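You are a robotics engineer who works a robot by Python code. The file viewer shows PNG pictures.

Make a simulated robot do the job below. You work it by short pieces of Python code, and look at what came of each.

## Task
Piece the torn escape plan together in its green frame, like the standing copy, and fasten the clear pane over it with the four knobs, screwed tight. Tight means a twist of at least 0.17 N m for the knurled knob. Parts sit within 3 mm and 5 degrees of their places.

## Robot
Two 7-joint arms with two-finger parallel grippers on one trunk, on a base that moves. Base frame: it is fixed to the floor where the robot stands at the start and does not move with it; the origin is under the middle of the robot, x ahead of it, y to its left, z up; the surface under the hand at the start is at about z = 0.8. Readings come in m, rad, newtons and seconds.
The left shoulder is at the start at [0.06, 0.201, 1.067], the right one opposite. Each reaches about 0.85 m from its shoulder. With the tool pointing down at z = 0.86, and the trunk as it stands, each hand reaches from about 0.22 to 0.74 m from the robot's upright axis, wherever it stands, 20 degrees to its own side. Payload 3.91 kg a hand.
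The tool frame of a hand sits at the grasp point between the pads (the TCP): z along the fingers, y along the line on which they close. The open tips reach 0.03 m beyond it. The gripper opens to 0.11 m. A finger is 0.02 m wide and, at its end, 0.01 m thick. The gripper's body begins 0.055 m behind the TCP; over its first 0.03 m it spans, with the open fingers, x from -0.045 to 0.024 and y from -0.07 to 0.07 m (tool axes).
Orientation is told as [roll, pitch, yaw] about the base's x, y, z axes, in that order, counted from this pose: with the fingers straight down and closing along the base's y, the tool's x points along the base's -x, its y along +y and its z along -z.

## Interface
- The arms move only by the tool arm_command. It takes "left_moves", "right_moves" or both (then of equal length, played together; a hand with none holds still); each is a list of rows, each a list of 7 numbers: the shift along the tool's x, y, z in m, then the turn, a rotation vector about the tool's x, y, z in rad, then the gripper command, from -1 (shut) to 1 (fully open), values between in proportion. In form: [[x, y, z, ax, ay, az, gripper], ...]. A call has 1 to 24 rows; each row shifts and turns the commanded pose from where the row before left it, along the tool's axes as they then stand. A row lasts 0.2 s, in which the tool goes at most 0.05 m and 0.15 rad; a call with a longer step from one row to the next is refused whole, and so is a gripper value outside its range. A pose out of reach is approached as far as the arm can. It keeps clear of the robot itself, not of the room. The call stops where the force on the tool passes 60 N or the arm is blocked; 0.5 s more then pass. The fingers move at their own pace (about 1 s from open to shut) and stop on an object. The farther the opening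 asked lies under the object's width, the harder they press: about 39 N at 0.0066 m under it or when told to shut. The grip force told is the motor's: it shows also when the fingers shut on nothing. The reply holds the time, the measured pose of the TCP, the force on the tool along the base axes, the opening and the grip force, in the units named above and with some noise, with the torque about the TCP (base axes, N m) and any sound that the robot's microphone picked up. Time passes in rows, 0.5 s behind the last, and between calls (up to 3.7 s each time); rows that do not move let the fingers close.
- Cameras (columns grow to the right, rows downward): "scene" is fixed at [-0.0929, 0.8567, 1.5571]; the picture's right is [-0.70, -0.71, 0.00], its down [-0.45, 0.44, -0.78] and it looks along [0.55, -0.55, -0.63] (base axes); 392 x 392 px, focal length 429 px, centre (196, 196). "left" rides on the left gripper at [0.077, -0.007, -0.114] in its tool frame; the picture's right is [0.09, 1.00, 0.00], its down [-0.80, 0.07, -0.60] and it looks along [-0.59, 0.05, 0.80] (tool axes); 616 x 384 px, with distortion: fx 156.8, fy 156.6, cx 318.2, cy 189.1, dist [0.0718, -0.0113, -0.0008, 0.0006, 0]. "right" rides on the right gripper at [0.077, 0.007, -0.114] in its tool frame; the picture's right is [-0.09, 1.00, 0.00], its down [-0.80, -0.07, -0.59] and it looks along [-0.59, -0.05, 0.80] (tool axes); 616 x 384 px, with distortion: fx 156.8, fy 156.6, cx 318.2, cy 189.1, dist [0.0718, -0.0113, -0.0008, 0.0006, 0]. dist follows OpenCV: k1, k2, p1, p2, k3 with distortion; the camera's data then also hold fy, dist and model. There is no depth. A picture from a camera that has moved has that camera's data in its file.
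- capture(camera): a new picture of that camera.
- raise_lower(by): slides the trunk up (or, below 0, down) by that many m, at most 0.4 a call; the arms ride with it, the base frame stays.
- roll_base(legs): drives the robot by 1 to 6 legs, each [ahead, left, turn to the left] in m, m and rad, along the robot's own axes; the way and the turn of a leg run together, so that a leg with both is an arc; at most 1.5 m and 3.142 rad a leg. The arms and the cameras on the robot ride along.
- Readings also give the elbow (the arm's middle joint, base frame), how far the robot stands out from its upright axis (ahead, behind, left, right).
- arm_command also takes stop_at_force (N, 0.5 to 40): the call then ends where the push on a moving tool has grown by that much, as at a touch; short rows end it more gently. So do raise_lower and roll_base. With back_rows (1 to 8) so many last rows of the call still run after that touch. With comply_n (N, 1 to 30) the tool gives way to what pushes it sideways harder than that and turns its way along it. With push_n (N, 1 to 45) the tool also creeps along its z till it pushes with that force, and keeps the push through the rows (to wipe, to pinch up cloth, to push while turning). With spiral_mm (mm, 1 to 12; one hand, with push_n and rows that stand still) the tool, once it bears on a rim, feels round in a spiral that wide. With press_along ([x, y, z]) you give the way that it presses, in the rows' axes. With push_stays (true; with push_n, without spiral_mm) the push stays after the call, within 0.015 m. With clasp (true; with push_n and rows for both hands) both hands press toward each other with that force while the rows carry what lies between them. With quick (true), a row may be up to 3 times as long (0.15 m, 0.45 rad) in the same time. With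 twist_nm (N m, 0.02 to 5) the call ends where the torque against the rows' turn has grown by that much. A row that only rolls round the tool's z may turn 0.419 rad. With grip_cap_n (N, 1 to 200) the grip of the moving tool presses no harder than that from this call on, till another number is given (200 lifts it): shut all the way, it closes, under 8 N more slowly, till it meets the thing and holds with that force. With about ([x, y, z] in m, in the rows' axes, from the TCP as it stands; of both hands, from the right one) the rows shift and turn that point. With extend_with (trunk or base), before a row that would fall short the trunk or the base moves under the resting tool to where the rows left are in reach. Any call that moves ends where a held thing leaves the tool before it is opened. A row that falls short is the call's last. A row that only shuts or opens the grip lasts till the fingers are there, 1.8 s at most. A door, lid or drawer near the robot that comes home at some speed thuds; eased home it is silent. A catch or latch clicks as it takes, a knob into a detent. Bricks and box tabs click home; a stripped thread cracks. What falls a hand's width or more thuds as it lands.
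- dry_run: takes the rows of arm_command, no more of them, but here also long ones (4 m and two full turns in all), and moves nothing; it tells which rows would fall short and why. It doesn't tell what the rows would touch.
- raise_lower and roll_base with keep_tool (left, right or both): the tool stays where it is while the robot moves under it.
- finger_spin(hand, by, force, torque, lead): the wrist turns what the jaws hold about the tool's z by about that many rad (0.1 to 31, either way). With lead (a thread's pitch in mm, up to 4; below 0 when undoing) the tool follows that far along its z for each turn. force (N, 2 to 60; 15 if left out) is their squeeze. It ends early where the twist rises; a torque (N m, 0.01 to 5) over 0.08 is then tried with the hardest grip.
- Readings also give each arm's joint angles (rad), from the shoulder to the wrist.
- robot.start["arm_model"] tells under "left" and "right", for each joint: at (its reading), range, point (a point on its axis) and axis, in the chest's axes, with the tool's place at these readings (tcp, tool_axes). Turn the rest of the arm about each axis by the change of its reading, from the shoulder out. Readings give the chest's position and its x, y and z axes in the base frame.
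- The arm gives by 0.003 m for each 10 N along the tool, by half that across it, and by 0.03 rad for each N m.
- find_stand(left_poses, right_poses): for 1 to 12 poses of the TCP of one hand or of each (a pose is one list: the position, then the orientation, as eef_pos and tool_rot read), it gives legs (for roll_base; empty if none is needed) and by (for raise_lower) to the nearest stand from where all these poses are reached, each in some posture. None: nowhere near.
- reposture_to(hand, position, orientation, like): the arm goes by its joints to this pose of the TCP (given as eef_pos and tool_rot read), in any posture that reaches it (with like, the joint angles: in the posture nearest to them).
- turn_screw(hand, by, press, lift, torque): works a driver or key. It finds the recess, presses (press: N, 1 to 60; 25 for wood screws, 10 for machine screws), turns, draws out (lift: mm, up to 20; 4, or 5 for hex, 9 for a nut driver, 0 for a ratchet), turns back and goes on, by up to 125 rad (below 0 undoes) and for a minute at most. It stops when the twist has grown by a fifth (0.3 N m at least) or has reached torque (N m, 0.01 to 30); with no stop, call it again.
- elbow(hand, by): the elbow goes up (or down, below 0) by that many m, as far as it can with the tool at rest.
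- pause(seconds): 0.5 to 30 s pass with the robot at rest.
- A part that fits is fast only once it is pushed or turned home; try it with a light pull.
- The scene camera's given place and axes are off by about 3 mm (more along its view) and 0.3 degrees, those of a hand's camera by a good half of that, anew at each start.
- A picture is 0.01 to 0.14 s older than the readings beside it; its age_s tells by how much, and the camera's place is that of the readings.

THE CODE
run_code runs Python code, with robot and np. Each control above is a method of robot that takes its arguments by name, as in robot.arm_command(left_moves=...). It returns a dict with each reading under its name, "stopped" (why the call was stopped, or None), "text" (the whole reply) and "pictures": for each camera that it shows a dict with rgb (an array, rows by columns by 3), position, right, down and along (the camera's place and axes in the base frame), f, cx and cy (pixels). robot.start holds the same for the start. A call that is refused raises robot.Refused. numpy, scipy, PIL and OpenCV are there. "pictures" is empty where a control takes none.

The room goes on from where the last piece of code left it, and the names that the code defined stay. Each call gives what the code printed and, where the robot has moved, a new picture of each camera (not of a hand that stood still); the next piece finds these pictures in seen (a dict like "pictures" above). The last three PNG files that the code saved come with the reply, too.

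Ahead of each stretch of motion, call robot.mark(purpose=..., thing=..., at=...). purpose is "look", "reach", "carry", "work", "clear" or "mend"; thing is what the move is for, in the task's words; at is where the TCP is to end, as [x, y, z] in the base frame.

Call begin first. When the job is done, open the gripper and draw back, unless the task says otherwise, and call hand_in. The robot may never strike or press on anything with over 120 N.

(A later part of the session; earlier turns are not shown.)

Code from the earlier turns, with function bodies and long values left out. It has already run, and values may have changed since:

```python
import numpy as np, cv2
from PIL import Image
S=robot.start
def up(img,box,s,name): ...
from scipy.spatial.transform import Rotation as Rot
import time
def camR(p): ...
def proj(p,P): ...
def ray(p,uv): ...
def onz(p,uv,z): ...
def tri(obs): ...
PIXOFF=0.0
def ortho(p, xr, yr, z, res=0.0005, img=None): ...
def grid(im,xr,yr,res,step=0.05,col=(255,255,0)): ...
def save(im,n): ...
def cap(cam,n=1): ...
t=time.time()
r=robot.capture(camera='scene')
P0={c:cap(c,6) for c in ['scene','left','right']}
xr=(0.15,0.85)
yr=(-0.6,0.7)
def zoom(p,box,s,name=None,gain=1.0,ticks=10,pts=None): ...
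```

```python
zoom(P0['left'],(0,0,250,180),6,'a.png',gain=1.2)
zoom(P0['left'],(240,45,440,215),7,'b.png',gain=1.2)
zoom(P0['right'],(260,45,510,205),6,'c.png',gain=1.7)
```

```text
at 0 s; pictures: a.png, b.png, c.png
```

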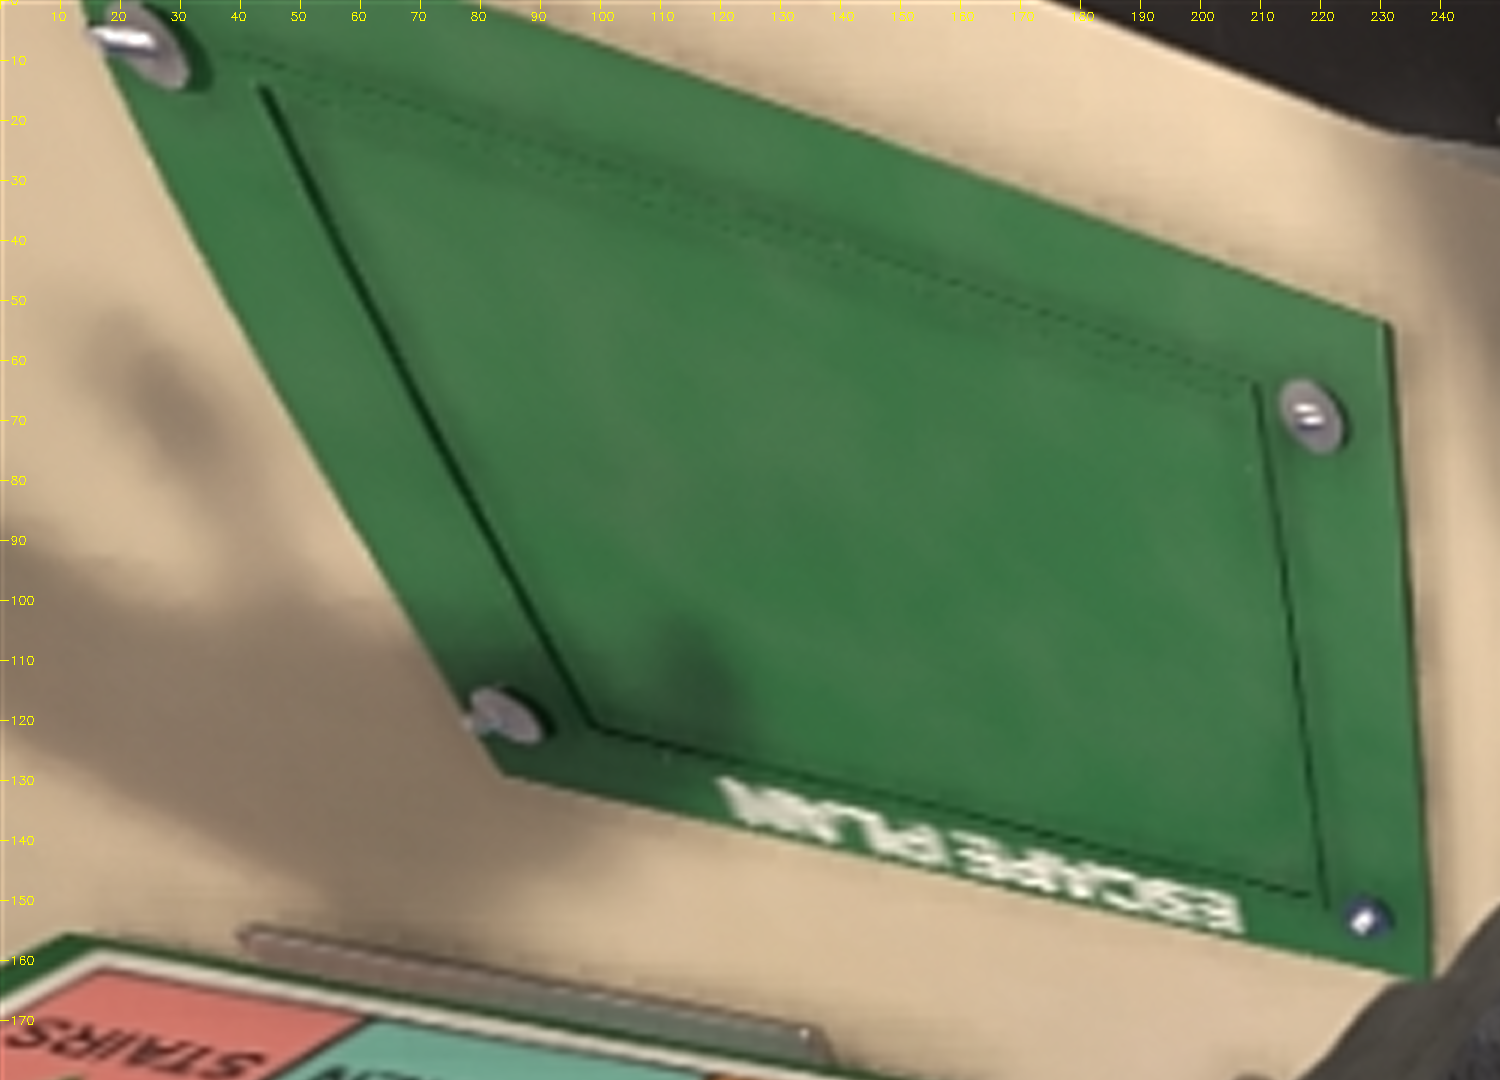

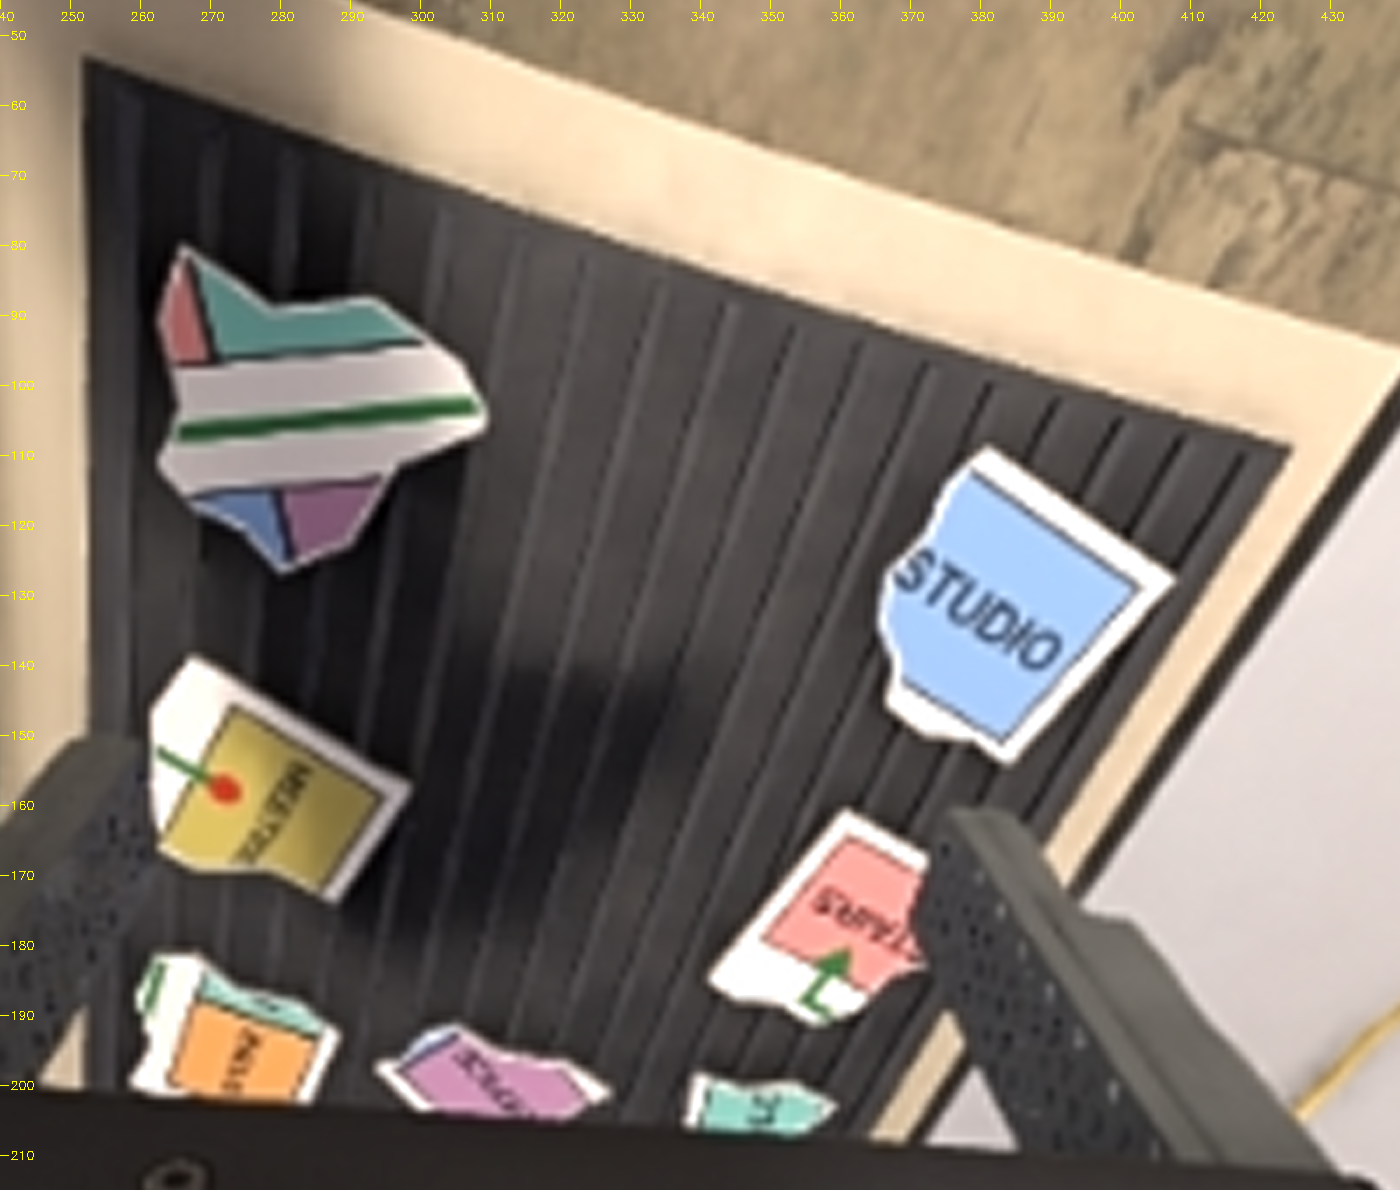

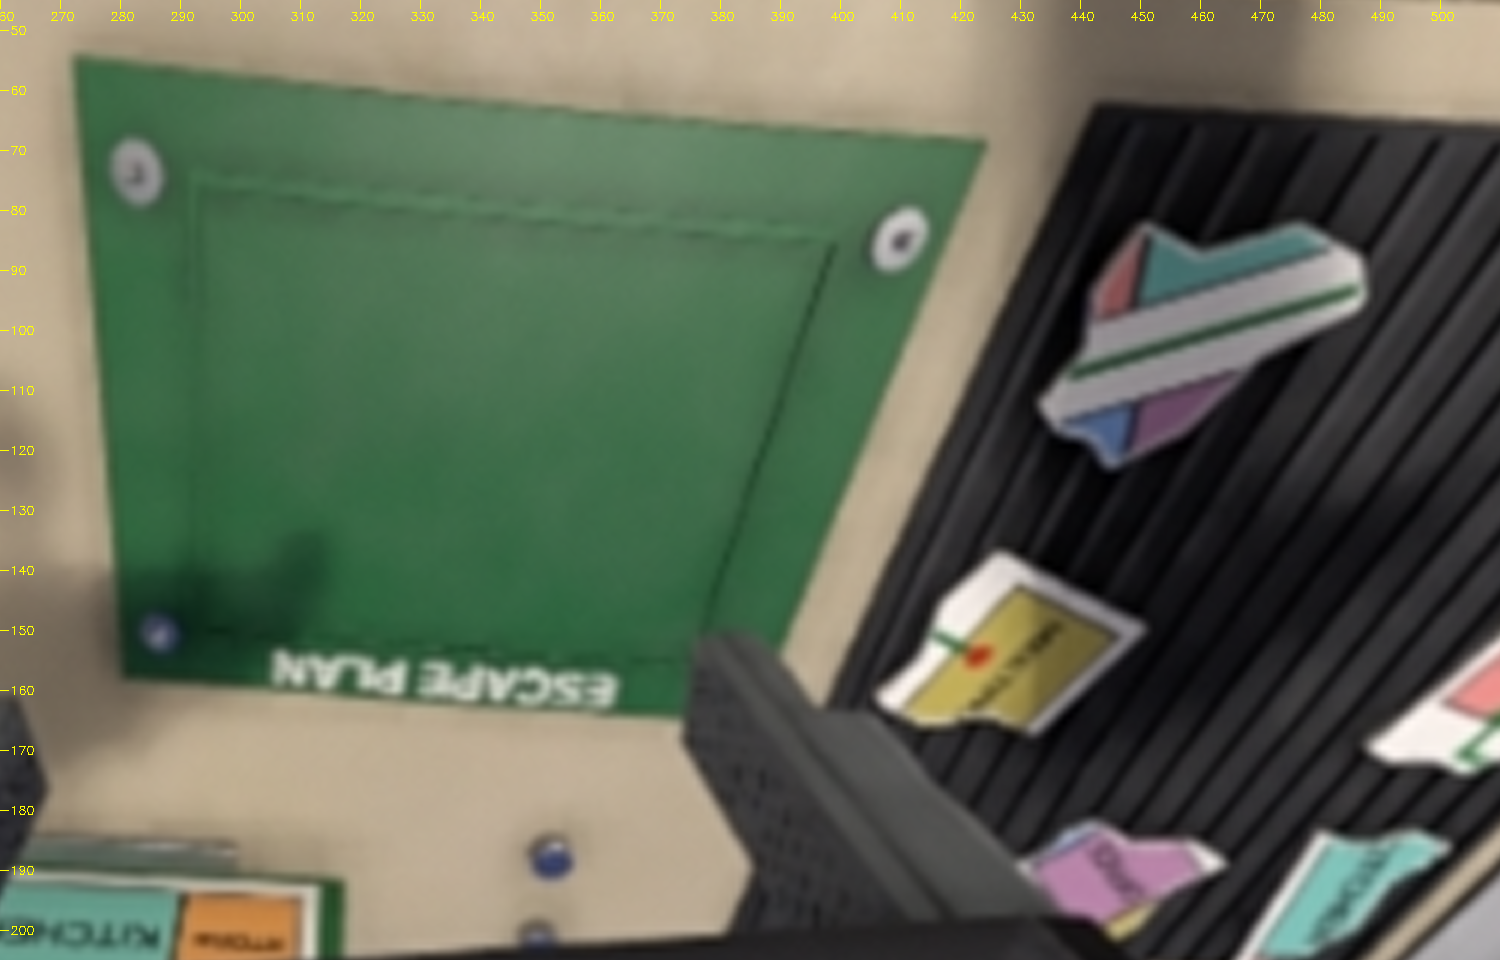

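```python
sc,L,Rr=P0['scene'],P0['left'],P0['right']
def Z(box,s): return lambda u,v:(box[0]+u/s,box[1]+v/s)
sa=Z((30,165),7); sb=Z((175,105),8); la=Z((0,0),6); lb=Z((240,45),7); rc=Z((260,45),6); ra=Z((0,0),6)
pts={
'reddot':[(sc,sa(1052,328)),(L,lb(225,790)),(Rr,rc(977,655))],
'meet corner':[(sc,sa(925,430)),(L,lb(413,787)),(Rr,rc(1148,627))],
'centre tip':[(sc,sa(1390,568)),(L,lb(184,243)),(Rr,rc(1145,222))],
'stairs c':[(sc,sa(487,499)),(L,lb(708,979)),(Rr,rc(1365,747))],
'studio c':[(sc,sa(483,1028)),(L,lb(1176,578))],
'mat c':[(sc,sa(1515,617)),(L,lb(82,55)),(Rr,rc(1096,101))],
'frame NL':[(sc,sb(638,1103)),(L,la(1385,321)),(Rr,rc(987,142))],
'frame FR':[(sc,sb(877,394)),(L,la(503,775)),(Rr,rc(122,680))],
'frame NR':[(sc,sb(1356,703)),(Rr,rc(73,55))],
'frame FL':[(sc,sb(189,703)),(L,la(1428,980))],
'sp NL':[(sc,sb(630,995)),(L,la(1311,415)),(Rr,rc(899,239))],
'sp NR':[(sc,sb(1253,667)),(L,la(148,42)),(Rr,rc(137,172))],
'sp FR':[(sc,sb(891,432)),(L,la(506,715)),(Rr,rc(159,634))],
'sp FL':[(sc,sb(289,705)),(L,la(1366,917))],
'tip NR':[(sc,sb(1258,644)),(L,la(93,35)),(Rr,rc(135,172))],
'tip FR':[(sc,sb(895,412)),(L,la(468,724)),(Rr,rc(158,637))],
'knob1':[(sc,sb(229,472)),(Rr,rc(551,860))],
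'knob3':[(sc,sb(1200,124)),(Rr,ra(1182,1025))],
'knob4':[(sc,sb(1368,128)),(Rr,ra(1016,934))],
'ring':[(sc,sb(1297,289)),(Rr,ra(1268,813))],
}
for k,o in pts.items():
    X,e=tri([(p,np.array(uv)) for p,uv in o]); X2,e2=tri([(p,np.array(uv)+0.5) for p,uv in o]); print(k,X.round(4),np.array(e).ravel(),'|',X2.round(4),np.array(e2).ravel())
```

```text
reddot [0.528  0.2921 0.816 ] [ 1.38  2.14 -0.75  0.75  0.86  1.43] | [0.5281 0.2929 0.8164] [ 0.62  1.65 -0.97  0.38  0.74  1.  ]
meet corner [0.5199 0.3634 0.817 ] [ 1.02  2.11 -1.05  0.85  1.15  1.03] | [0.52   0.3642 0.8174] [ 0.25  1.61 -1.27  0.48  1.07  0.59]
centre tip [0.3578 0.2961 0.8171] [ 0.99  1.9  -1.75  0.65  1.39  1.35] | [0.3578 0.2968 0.817 ] [ 0.28  1.57 -1.88  0.23  1.18  0.83]
stairs c [0.6004 0.4939 0.8151] [ 1.61  2.67 -0.66  0.7   1.27  1.64] | [0.6003 0.4946 0.816 ] [ 0.86  2.07 -0.9   0.35  1.31  1.24]
studio c [0.4222 0.6215 0.8195] [0.92 0.51 0.23 0.91] | [0.4219 0.622  0.8198] [0.3  0.17 0.07 0.3 ]
mat c [0.3208 0.2719 0.8042] [ 1.24  1.49 -1.23  0.74  1.09  1.45] | [0.3208 0.2725 0.804 ] [ 0.56  1.19 -1.34  0.3   0.87  0.9 ]
frame NL [0.3266 0.2351 0.8092] [ 0.99  1.25 -1.07  0.98  0.97  0.88] | [0.3266 0.2357 0.8089] [ 0.32  0.95 -1.17  0.54  0.73  0.33]
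frame FR [ 0.5026 -0.1271  0.8116] [ 0.65  1.72 -2.53  0.85  0.6   0.86] | [ 0.5029 -0.1268  0.8112] [-0.02  1.33 -2.54  0.47  0.26  0.4 ]
frame NR [ 0.2723 -0.0865  0.8179] [0.76 0.04 0.71 1.13] | [ 0.2719 -0.0866  0.8164] [0.29 0.02 0.27 0.42]
frame FL [0.5449 0.2097 0.83  ] [0.78 0.11 0.65 0.64] | [0.5471 0.2077 0.8262] [0.2  0.03 0.16 0.16]
sp NL [0.3519 0.2088 0.8181] [ 1.05  1.65 -1.6   0.78  1.05  1.25] | [0.3519 0.2094 0.8179] [ 0.38  1.32 -1.7   0.35  0.8   0.72]
sp NR [ 0.3041 -0.0709  0.8193] [ 0.55  1.53 -3.79  0.61  1.05  1.01] | [ 0.3041 -0.071   0.8183] [ 0.01  1.31 -3.57  0.19  0.57  0.49]
sp FR [ 0.4773 -0.1013  0.8183] [ 0.94  1.77 -2.38  1.17  0.75  0.9 ] | [ 0.4776 -0.101   0.8179] [ 0.28  1.39 -2.37  0.78  0.4   0.43]
sp FL [0.5109 0.1975 0.842 ] [ 0.55 -0.01  0.58  0.44] | [0.5136 0.1946 0.8371] [ 0.03 -0.    0.03  0.03]
tip NR [ 0.304  -0.0697  0.831 ] [ 0.59  1.28 -3.1   0.63  0.98  1.01] | [ 0.3039 -0.0699  0.83  ] [ 0.05  1.06 -2.87  0.19  0.49  0.49]
tip FR [ 0.4758 -0.0995  0.8298] [ 1.02  1.55 -2.1   0.34  0.79  1.48] | [ 0.476  -0.0992  0.8294] [ 0.36  1.17 -2.09 -0.05  0.44  1.  ]
knob1 [0.6363 0.0934 0.8172] [1.48 1.71 0.45 1.91] | [0.6352 0.0944 0.8182] [1.02 1.2  0.31 1.33]
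knob3 [ 0.515  -0.3734  0.8334] [1.1  0.3  1.09 1.04] | [ 0.5165 -0.3763  0.8303] [0.53 0.15 0.51 0.5 ]
knob4 [ 0.4609 -0.4143  0.8378] [0.86 0.02 1.19 0.75] | [ 0.4629 -0.42    0.8329] [0.36 0.01 0.49 0.31]
ring [ 0.4146 -0.2784  0.8378] [0.64 0.07 0.72 0.66] | [ 0.4153 -0.2805  0.835 ] [0.12 0.02 0.14 0.13]
at 0 s; pictures: none, as the robot has not moved
```

```python
from scipy.optimize import least_squares
def corr(p,c):
    # c: rotvec(3) and shift(3) in camera axes
    q=dict(p); R=camR(p); R2=Rot.from_rotvec(c[:3]).as_matrix().T@R
    q['right'],q['down'],q['along']=R2; q['position']=p['position']+np.asarray(c[3:6])@R
    q['cx']=p['cx']-0.5; q['cy']=p['cy']-0.5
    if len(c)>6:
        q['cx']+=c[6]; q['cy']+=c[7]; q['f']=p['f']*(1+c[8])
        if 'fy' in p: q['fy']=p['fy']*(1+c[8])
    return q
names=list(pts); cams=[sc,L,Rr]
def ci(p): return [i for i,c in enumerate(cams) if c is p][0]
X0=np.array([tri([(p,np.array(uv)) for p,uv in pts[k]])[0] for k in names])
groups=[['reddot','meet corner','centre tip','stairs c','studio c'],['frame NL','frame FR','frame NR','frame FL'],['sp NL','sp NR','sp FR','sp FL'],['tip NR','tip FR'],['knob1','knob3','knob4']]
def res(x):
    C=x[:27].reshape(3,9); X=x[27:].reshape(-1,3); cc=[corr(cams[i],C[i]) for i in range(3)]
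    r=[]
    for j,k in enumerate(names):
        for p,uv in pts[k]: r+=list((proj(cc[ci(p)],X[j])-uv)/0.3)
    for i in range(3):
        s=1 if i==0 else 0.6
        r+=list(C[i,:3]/(0.005*s))+list(C[i,3:6]/(0.003*s))+list(C[i,6:8]/0.5)+[C[i,8]/0.003]
    for g in groups:
        z=X[[names.index(k) for k in g],2]; r+=list((z-z.mean())/0.0003)
    return np.array(r)
sol=least_squares(res,np.r_[np.zeros(27),X0.ravel()],x_scale=0.01)
C0=sol.x[:27].reshape(3,9); print(C0.round(4), np.sqrt(np.mean(sol.fun**2)))
XB=dict(zip(names,sol.x[27:].reshape(-1,3)))
for k in XB: print(k,XB[k].round(4))
for a,b in [('sp NL','sp NR'),('sp FL','sp FR'),('sp NL','sp FL'),('sp NR','sp FR'),('frame NL','frame NR'),('frame NL','frame FL')]:
    d=XB[a]-XB[b]; print(a,b,np.linalg.norm(d).round(4),np.degrees(np.arctan2(d[1],d[0])).round(2))
cs=[corr(cams[i],C0[i]) for i in range(3)]
xr=(0.33,0.78);yr=(0.22,0.66)
for c,n,g in zip(cs,'abc',[1,1,1.6]): save(grid(ortho(c,xr,yr,XB['reddot'][2],0.0004)*g,xr,yr,0.0004),n+'.png')
```

```text
[[-4.000e-03  1.200e-03 -1.200e-03 -1.000e-03  1.400e-03  9.000e-04
  -1.190e-02 -1.264e-01  5.000e-04]
 [ 2.000e-04 -3.000e-04 -1.300e-03  0.000e+00  0.000e+00  1.000e-04
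   2.774e-01  6.200e-03 -3.000e-04]
 [-1.400e-03  2.400e-03  1.600e-03 -3.000e-04  2.000e-04 -7.000e-04
  -8.470e-02 -1.803e-01 -1.200e-03]] 0.5426558205546681
reddot [0.528  0.2942 0.8145]
meet corner [0.5202 0.3655 0.8146]
centre tip [0.3574 0.2982 0.8145]
stairs c [0.6003 0.496  0.8145]
studio c [0.4217 0.6235 0.8144]
mat c [0.3201 0.2738 0.8018]
frame NL [0.3259 0.2367 0.8069]
frame FR [ 0.5038 -0.1279  0.8069]
frame NR [ 0.2712 -0.0883  0.807 ]
frame FL [0.5574 0.1971 0.8069]
sp NL [0.3514 0.2103 0.8146]
sp NR [ 0.3038 -0.0715  0.8144]
sp FR [ 0.4779 -0.1014  0.8144]
sp FL [0.5251 0.181  0.8145]
tip NR [ 0.3036 -0.0707  0.8262]
tip FR [ 0.4766 -0.0998  0.8262]
knob1 [0.6366 0.0959 0.8133]
knob3 [ 0.5243 -0.3916  0.8133]
knob4 [ 0.4706 -0.4399  0.8133]
ring [ 0.419  -0.2895  0.8215]
sp NL sp NR 0.2858 80.41
sp FL sp FR 0.2863 80.5
sp NL sp FL 0.1762 170.42
sp NR sp FR 0.1766 170.25
frame NL frame NR 0.3295 80.45
frame NL frame FL 0.2349 170.31
at 0 s; pictures: a.png, b.png, c.png
```

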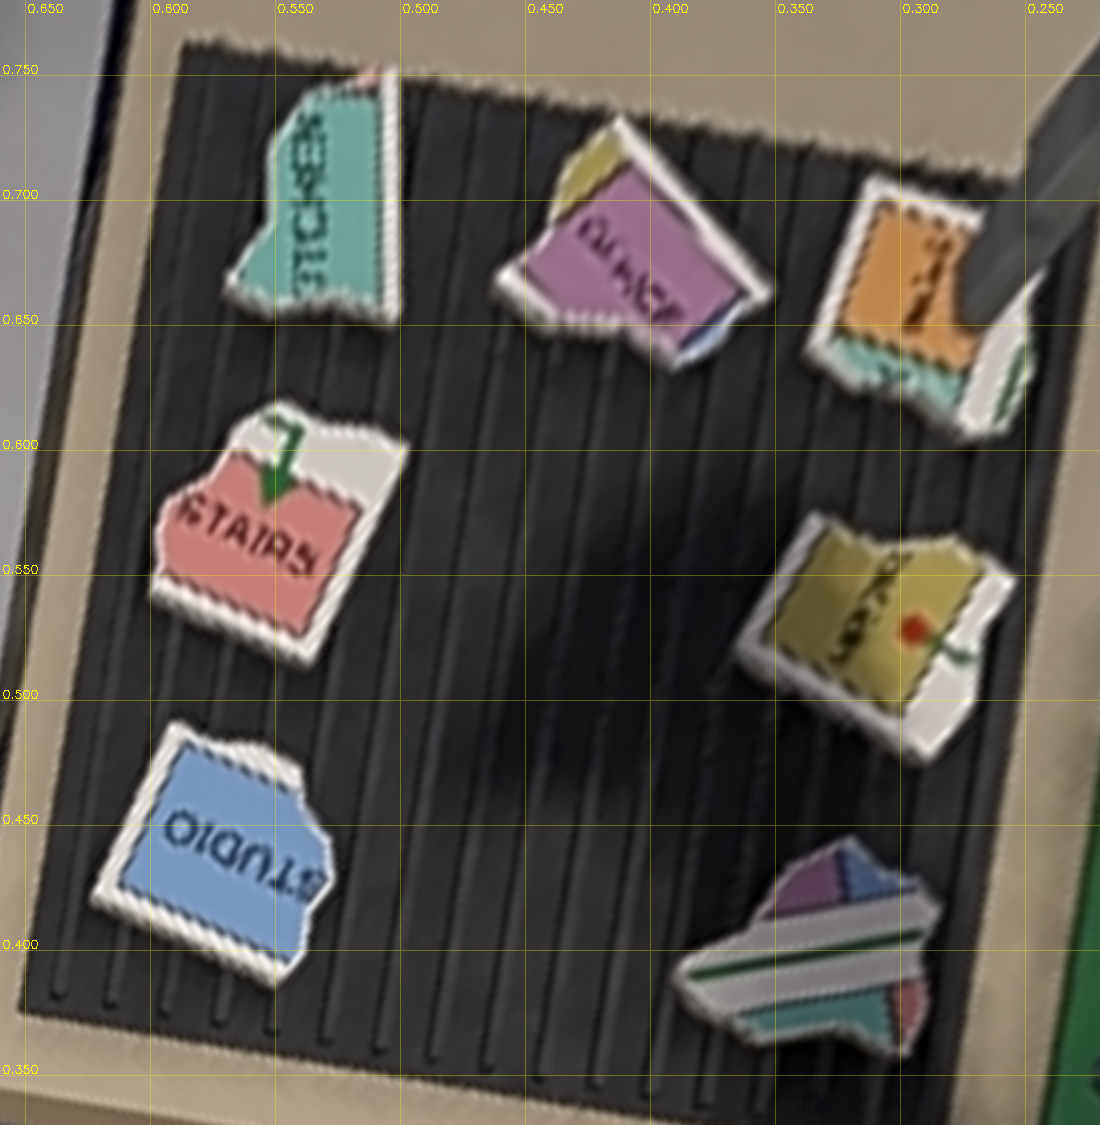

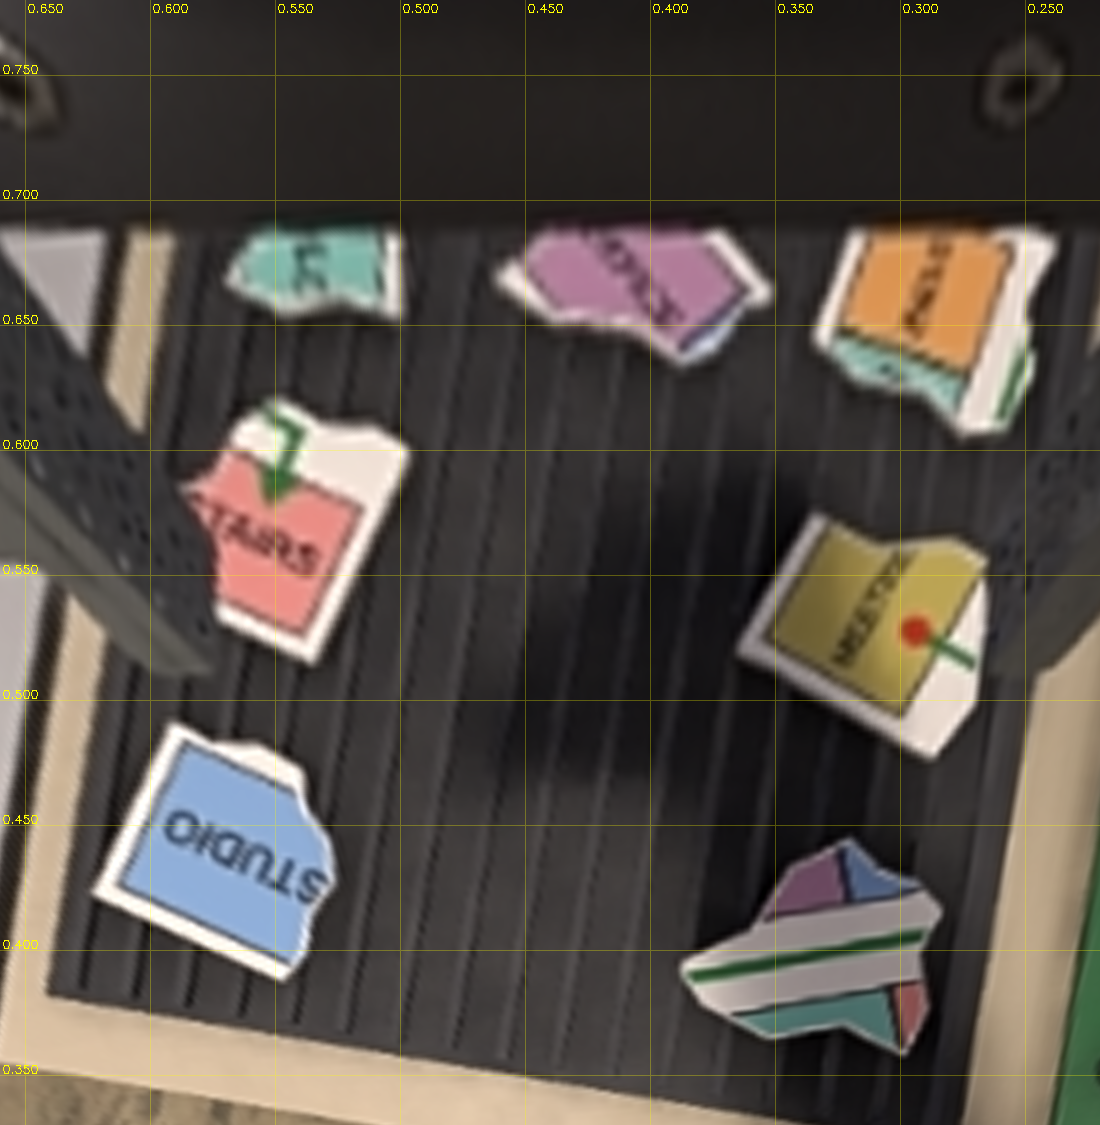

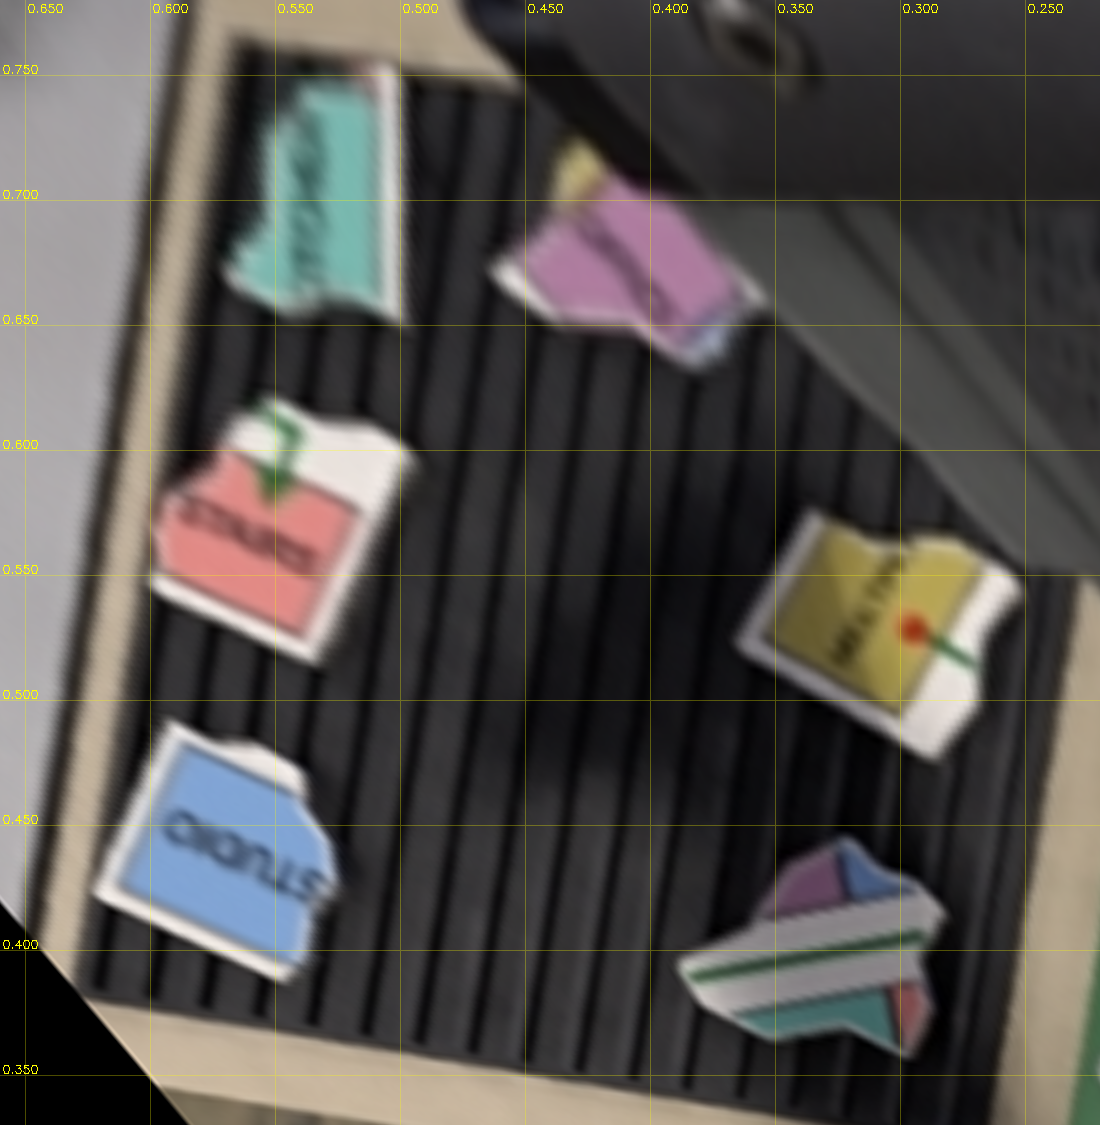

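```python
raw={
'CENTER':[(680,967),(754,927),(790,868),(849,838),(884,873),(924,886),(943,913),(919,951),(931,1007),(905,1055),(845,1026),(769,1040),(705,1005)],
'MEETING':[(737,652),(818,512),(881,540),(951,534),(1018,580),(984,632),(978,703),(934,760)],
'STUDIO':[(92,891),(173,722),(222,744),(262,742),(302,765),(307,802),(331,836),(337,885),(310,916),(308,953),(286,982)],
'STAIRS':[(314,664),(150,588),(157,505),(210,468),(232,420),(282,396),(320,422),(370,424),(411,450)],
'KITCHEN':[(400,64),(402,320),(340,304),(280,316),(224,278),(265,228),(268,145),(305,88)],
'OFFICE':[(618,114),(773,293),(742,310),(730,348),(680,368),(622,328),(545,325),(495,276),(548,225),(560,165)],
'STORE':[(872,175),(1058,240),(1027,305),(1036,380),(1010,432),(961,438),(915,395),(850,386),(810,346)]}
W={k:np.array([(0.78-v*0.0004,0.66-u*0.0004) for u,v in p]) for k,p in raw.items()}
def R2(a): return np.array([[np.cos(a),-np.sin(a)],[np.sin(a),np.cos(a)]])
def ang(d): return np.arctan2(d[1],d[0])
# plan frame: X up the plan (away from robot), Y to plan's left.  world = R(th)@plan + t
HW,HH=0.12,0.08
def from_edge(k,i,j,dirn,anchor):
    th=ang(W[k][j]-W[k][i])-ang(dirn); return np.r_[W[k][i]-R2(th)@anchor,(th+np.pi)%(2*np.pi)-np.pi]
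def toW(T,P): return np.asarray(P)@R2(T[2]).T+T[:2]
def toP(T,P): return (np.asarray(P)-T[:2])@R2(T[2])
def kabsch(Pp,Pw):
    a=Pp-Pp.mean(0);b=Pw-Pw.mean(0); th=np.arctan2((a[:,0]*b[:,1]-a[:,1]*b[:,0]).sum(),(a*b).sum())
    return np.r_[Pw.mean(0)-R2(th)@Pp.mean(0),th]
T={}
T['MEETING']=from_edge('MEETING',0,7,(-1,0),np.array([HH,HW]))
T['STUDIO']=from_edge('STUDIO',0,10,(0,1),np.array([HH,-HW]))
T['STAIRS']=from_edge('STAIRS',0,8,(1,0),np.array([-HH,-HW]))
T['STORE']=from_edge('STORE',0,8,(0,-1),np.array([-HH,HW]))
T['OFFICE']=from_edge('OFFICE',0,1,(0,-1),toP(T['MEETING'],W['MEETING'][1]))
T['KITCHEN']=from_edge('KITCHEN',1,0,(0,-1),toP(T['STORE'],W['STORE'][8]))
T['CENTER']=kabsch(np.array([toP(T['OFFICE'],W['OFFICE'][4]),toP(T['STAIRS'],W['STAIRS'][2]),toP(T['STAIRS'],W['STAIRS'][5])]),W['CENTER'][[3,9,6]])
for k in T: print(k,np.degrees(T[k][2]).round(1),(toP(T[k],W[k])*1000).round(1).tolist())
def planview(p,Tk,z,res=0.0002,ext=(0.1,0.14),ctr=(0,0)):
    xs=ctr[0]+np.arange(ext[0],-ext[0],-res); ys=ctr[1]+np.arange(ext[1],-ext[1],-res)
    X,Y=np.meshgrid(xs,ys,indexing='ij'); Pw=toW(Tk,np.stack([X,Y],-1))
    uv=proj(p,np.dstack([Pw,np.full_like(X,z)])).astype(np.float32)
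    return cv2.remap(np.asarray(p['rgb'],np.float32),uv[...,0],uv[...,1],cv2.INTER_CUBIC)
def ppx(P,res=0.0002,ext=(0.1,0.14),ctr=(0,0)): P=np.asarray(P); return np.stack([(ctr[1]+ext[1]-P[...,1])/res,(ctr[0]+ext[0]-P[...,0])/res],-1)
out=np.zeros((1000,1400,3),np.float32)
for k in T:
    v=planview(cs[1] if k in('CENTER','STUDIO') else cs[0],T[k],0.8145)[:1000,:1400]; m=np.zeros((1000,1400),np.uint8)
    cv2.fillPoly(m,[ppx(toP(T[k],W[k])).round().astype(np.int32)],1); out[m>0]=v[m>0]
for k in T: cv2.polylines(out,[ppx(toP(T[k],W[k])).round().astype(np.int32)],True,(255,0,0),1)
save(out,'a.png')
TF=np.r_[np.mean([XB[k][:2] for k in groups[2]],0),np.radians(-9.6)]; print(TF)
for c,n,g in [(cs[1],'b',1.5),(cs[2],'c',2.5)]:
    save(grid(planview(c,TF,0.808,0.00025,(0.14,0.18))*g,(-0.14,0.14),(-0.18,0.18),0.00025,0.02),n+'.png')
```

```text
MEETING 61.3 [[80.0, 120.0], [78.5, 55.3], [51.0, 53.0], [27.6, 37.5], [-4.7, 40.7], [-2.8, 65.5], [-14.3, 91.5], [-9.9, 120.0]]
STUDIO 154.9 [[80.0, -120.0], [5.0, -119.4], [4.7, -97.9], [-2.8, -83.7], [-1.3, -65.4], [11.2, -57.3], [19.5, -42.8], [36.2, -32.3], [52.0, -36.8], [65.8, -31.2], [80.0, -34.3]]
STAIRS -24.4 [[-80.0, -120.0], [-79.4, -47.7], [-48.0, -36.5], [-25.8, -49.7], [-4.6, -49.8], [12.4, -64.1], [9.2, -82.2], [16.7, -100.8], [14.0, -120.0]]
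STORE -109.9 [[-80.0, 120.0], [-1.2, 120.9], [-4.0, 92.2], [9.6, 65.3], [6.9, 42.2], [-10.7, 33.2], [-33.8, 43.1], [-59.5, 37.7], [-80.0, 47.2]]
OFFICE -49.1 [[78.5, 55.3], [78.5, -39.4], [64.7, -36.4], [51.1, -44.8], [30.7, -37.7], [23.7, -10.4], [1.2, 10.6], [-1.1, 38.5], [28.3, 40.1], [47.6, 55.1]]
KITCHEN 90.4 [[-80.0, -55.2], [-80.0, 47.2], [-55.3, 40.6], [-31.2, 45.3], [-8.9, 29.9], [-25.5, 10.0], [-26.9, -23.2], [-41.9, -45.9]]
CENTER 11.2 [[2.9, 42.3], [12.9, 10.1], [33.3, -8.6], [40.4, -34.1], [24.0, -45.1], [15.8, -59.8], [3.7, -65.1], [-9.3, -52.7], [-32.2, -53.1], [-49.1, -39.2], [-33.0, -17.9], [-32.6, 13.0], [-13.9, 35.4]]
[ 0.41456253  0.0546146  -0.16755161]
at 0 s; pictures: a.png, b.png, c.png
```

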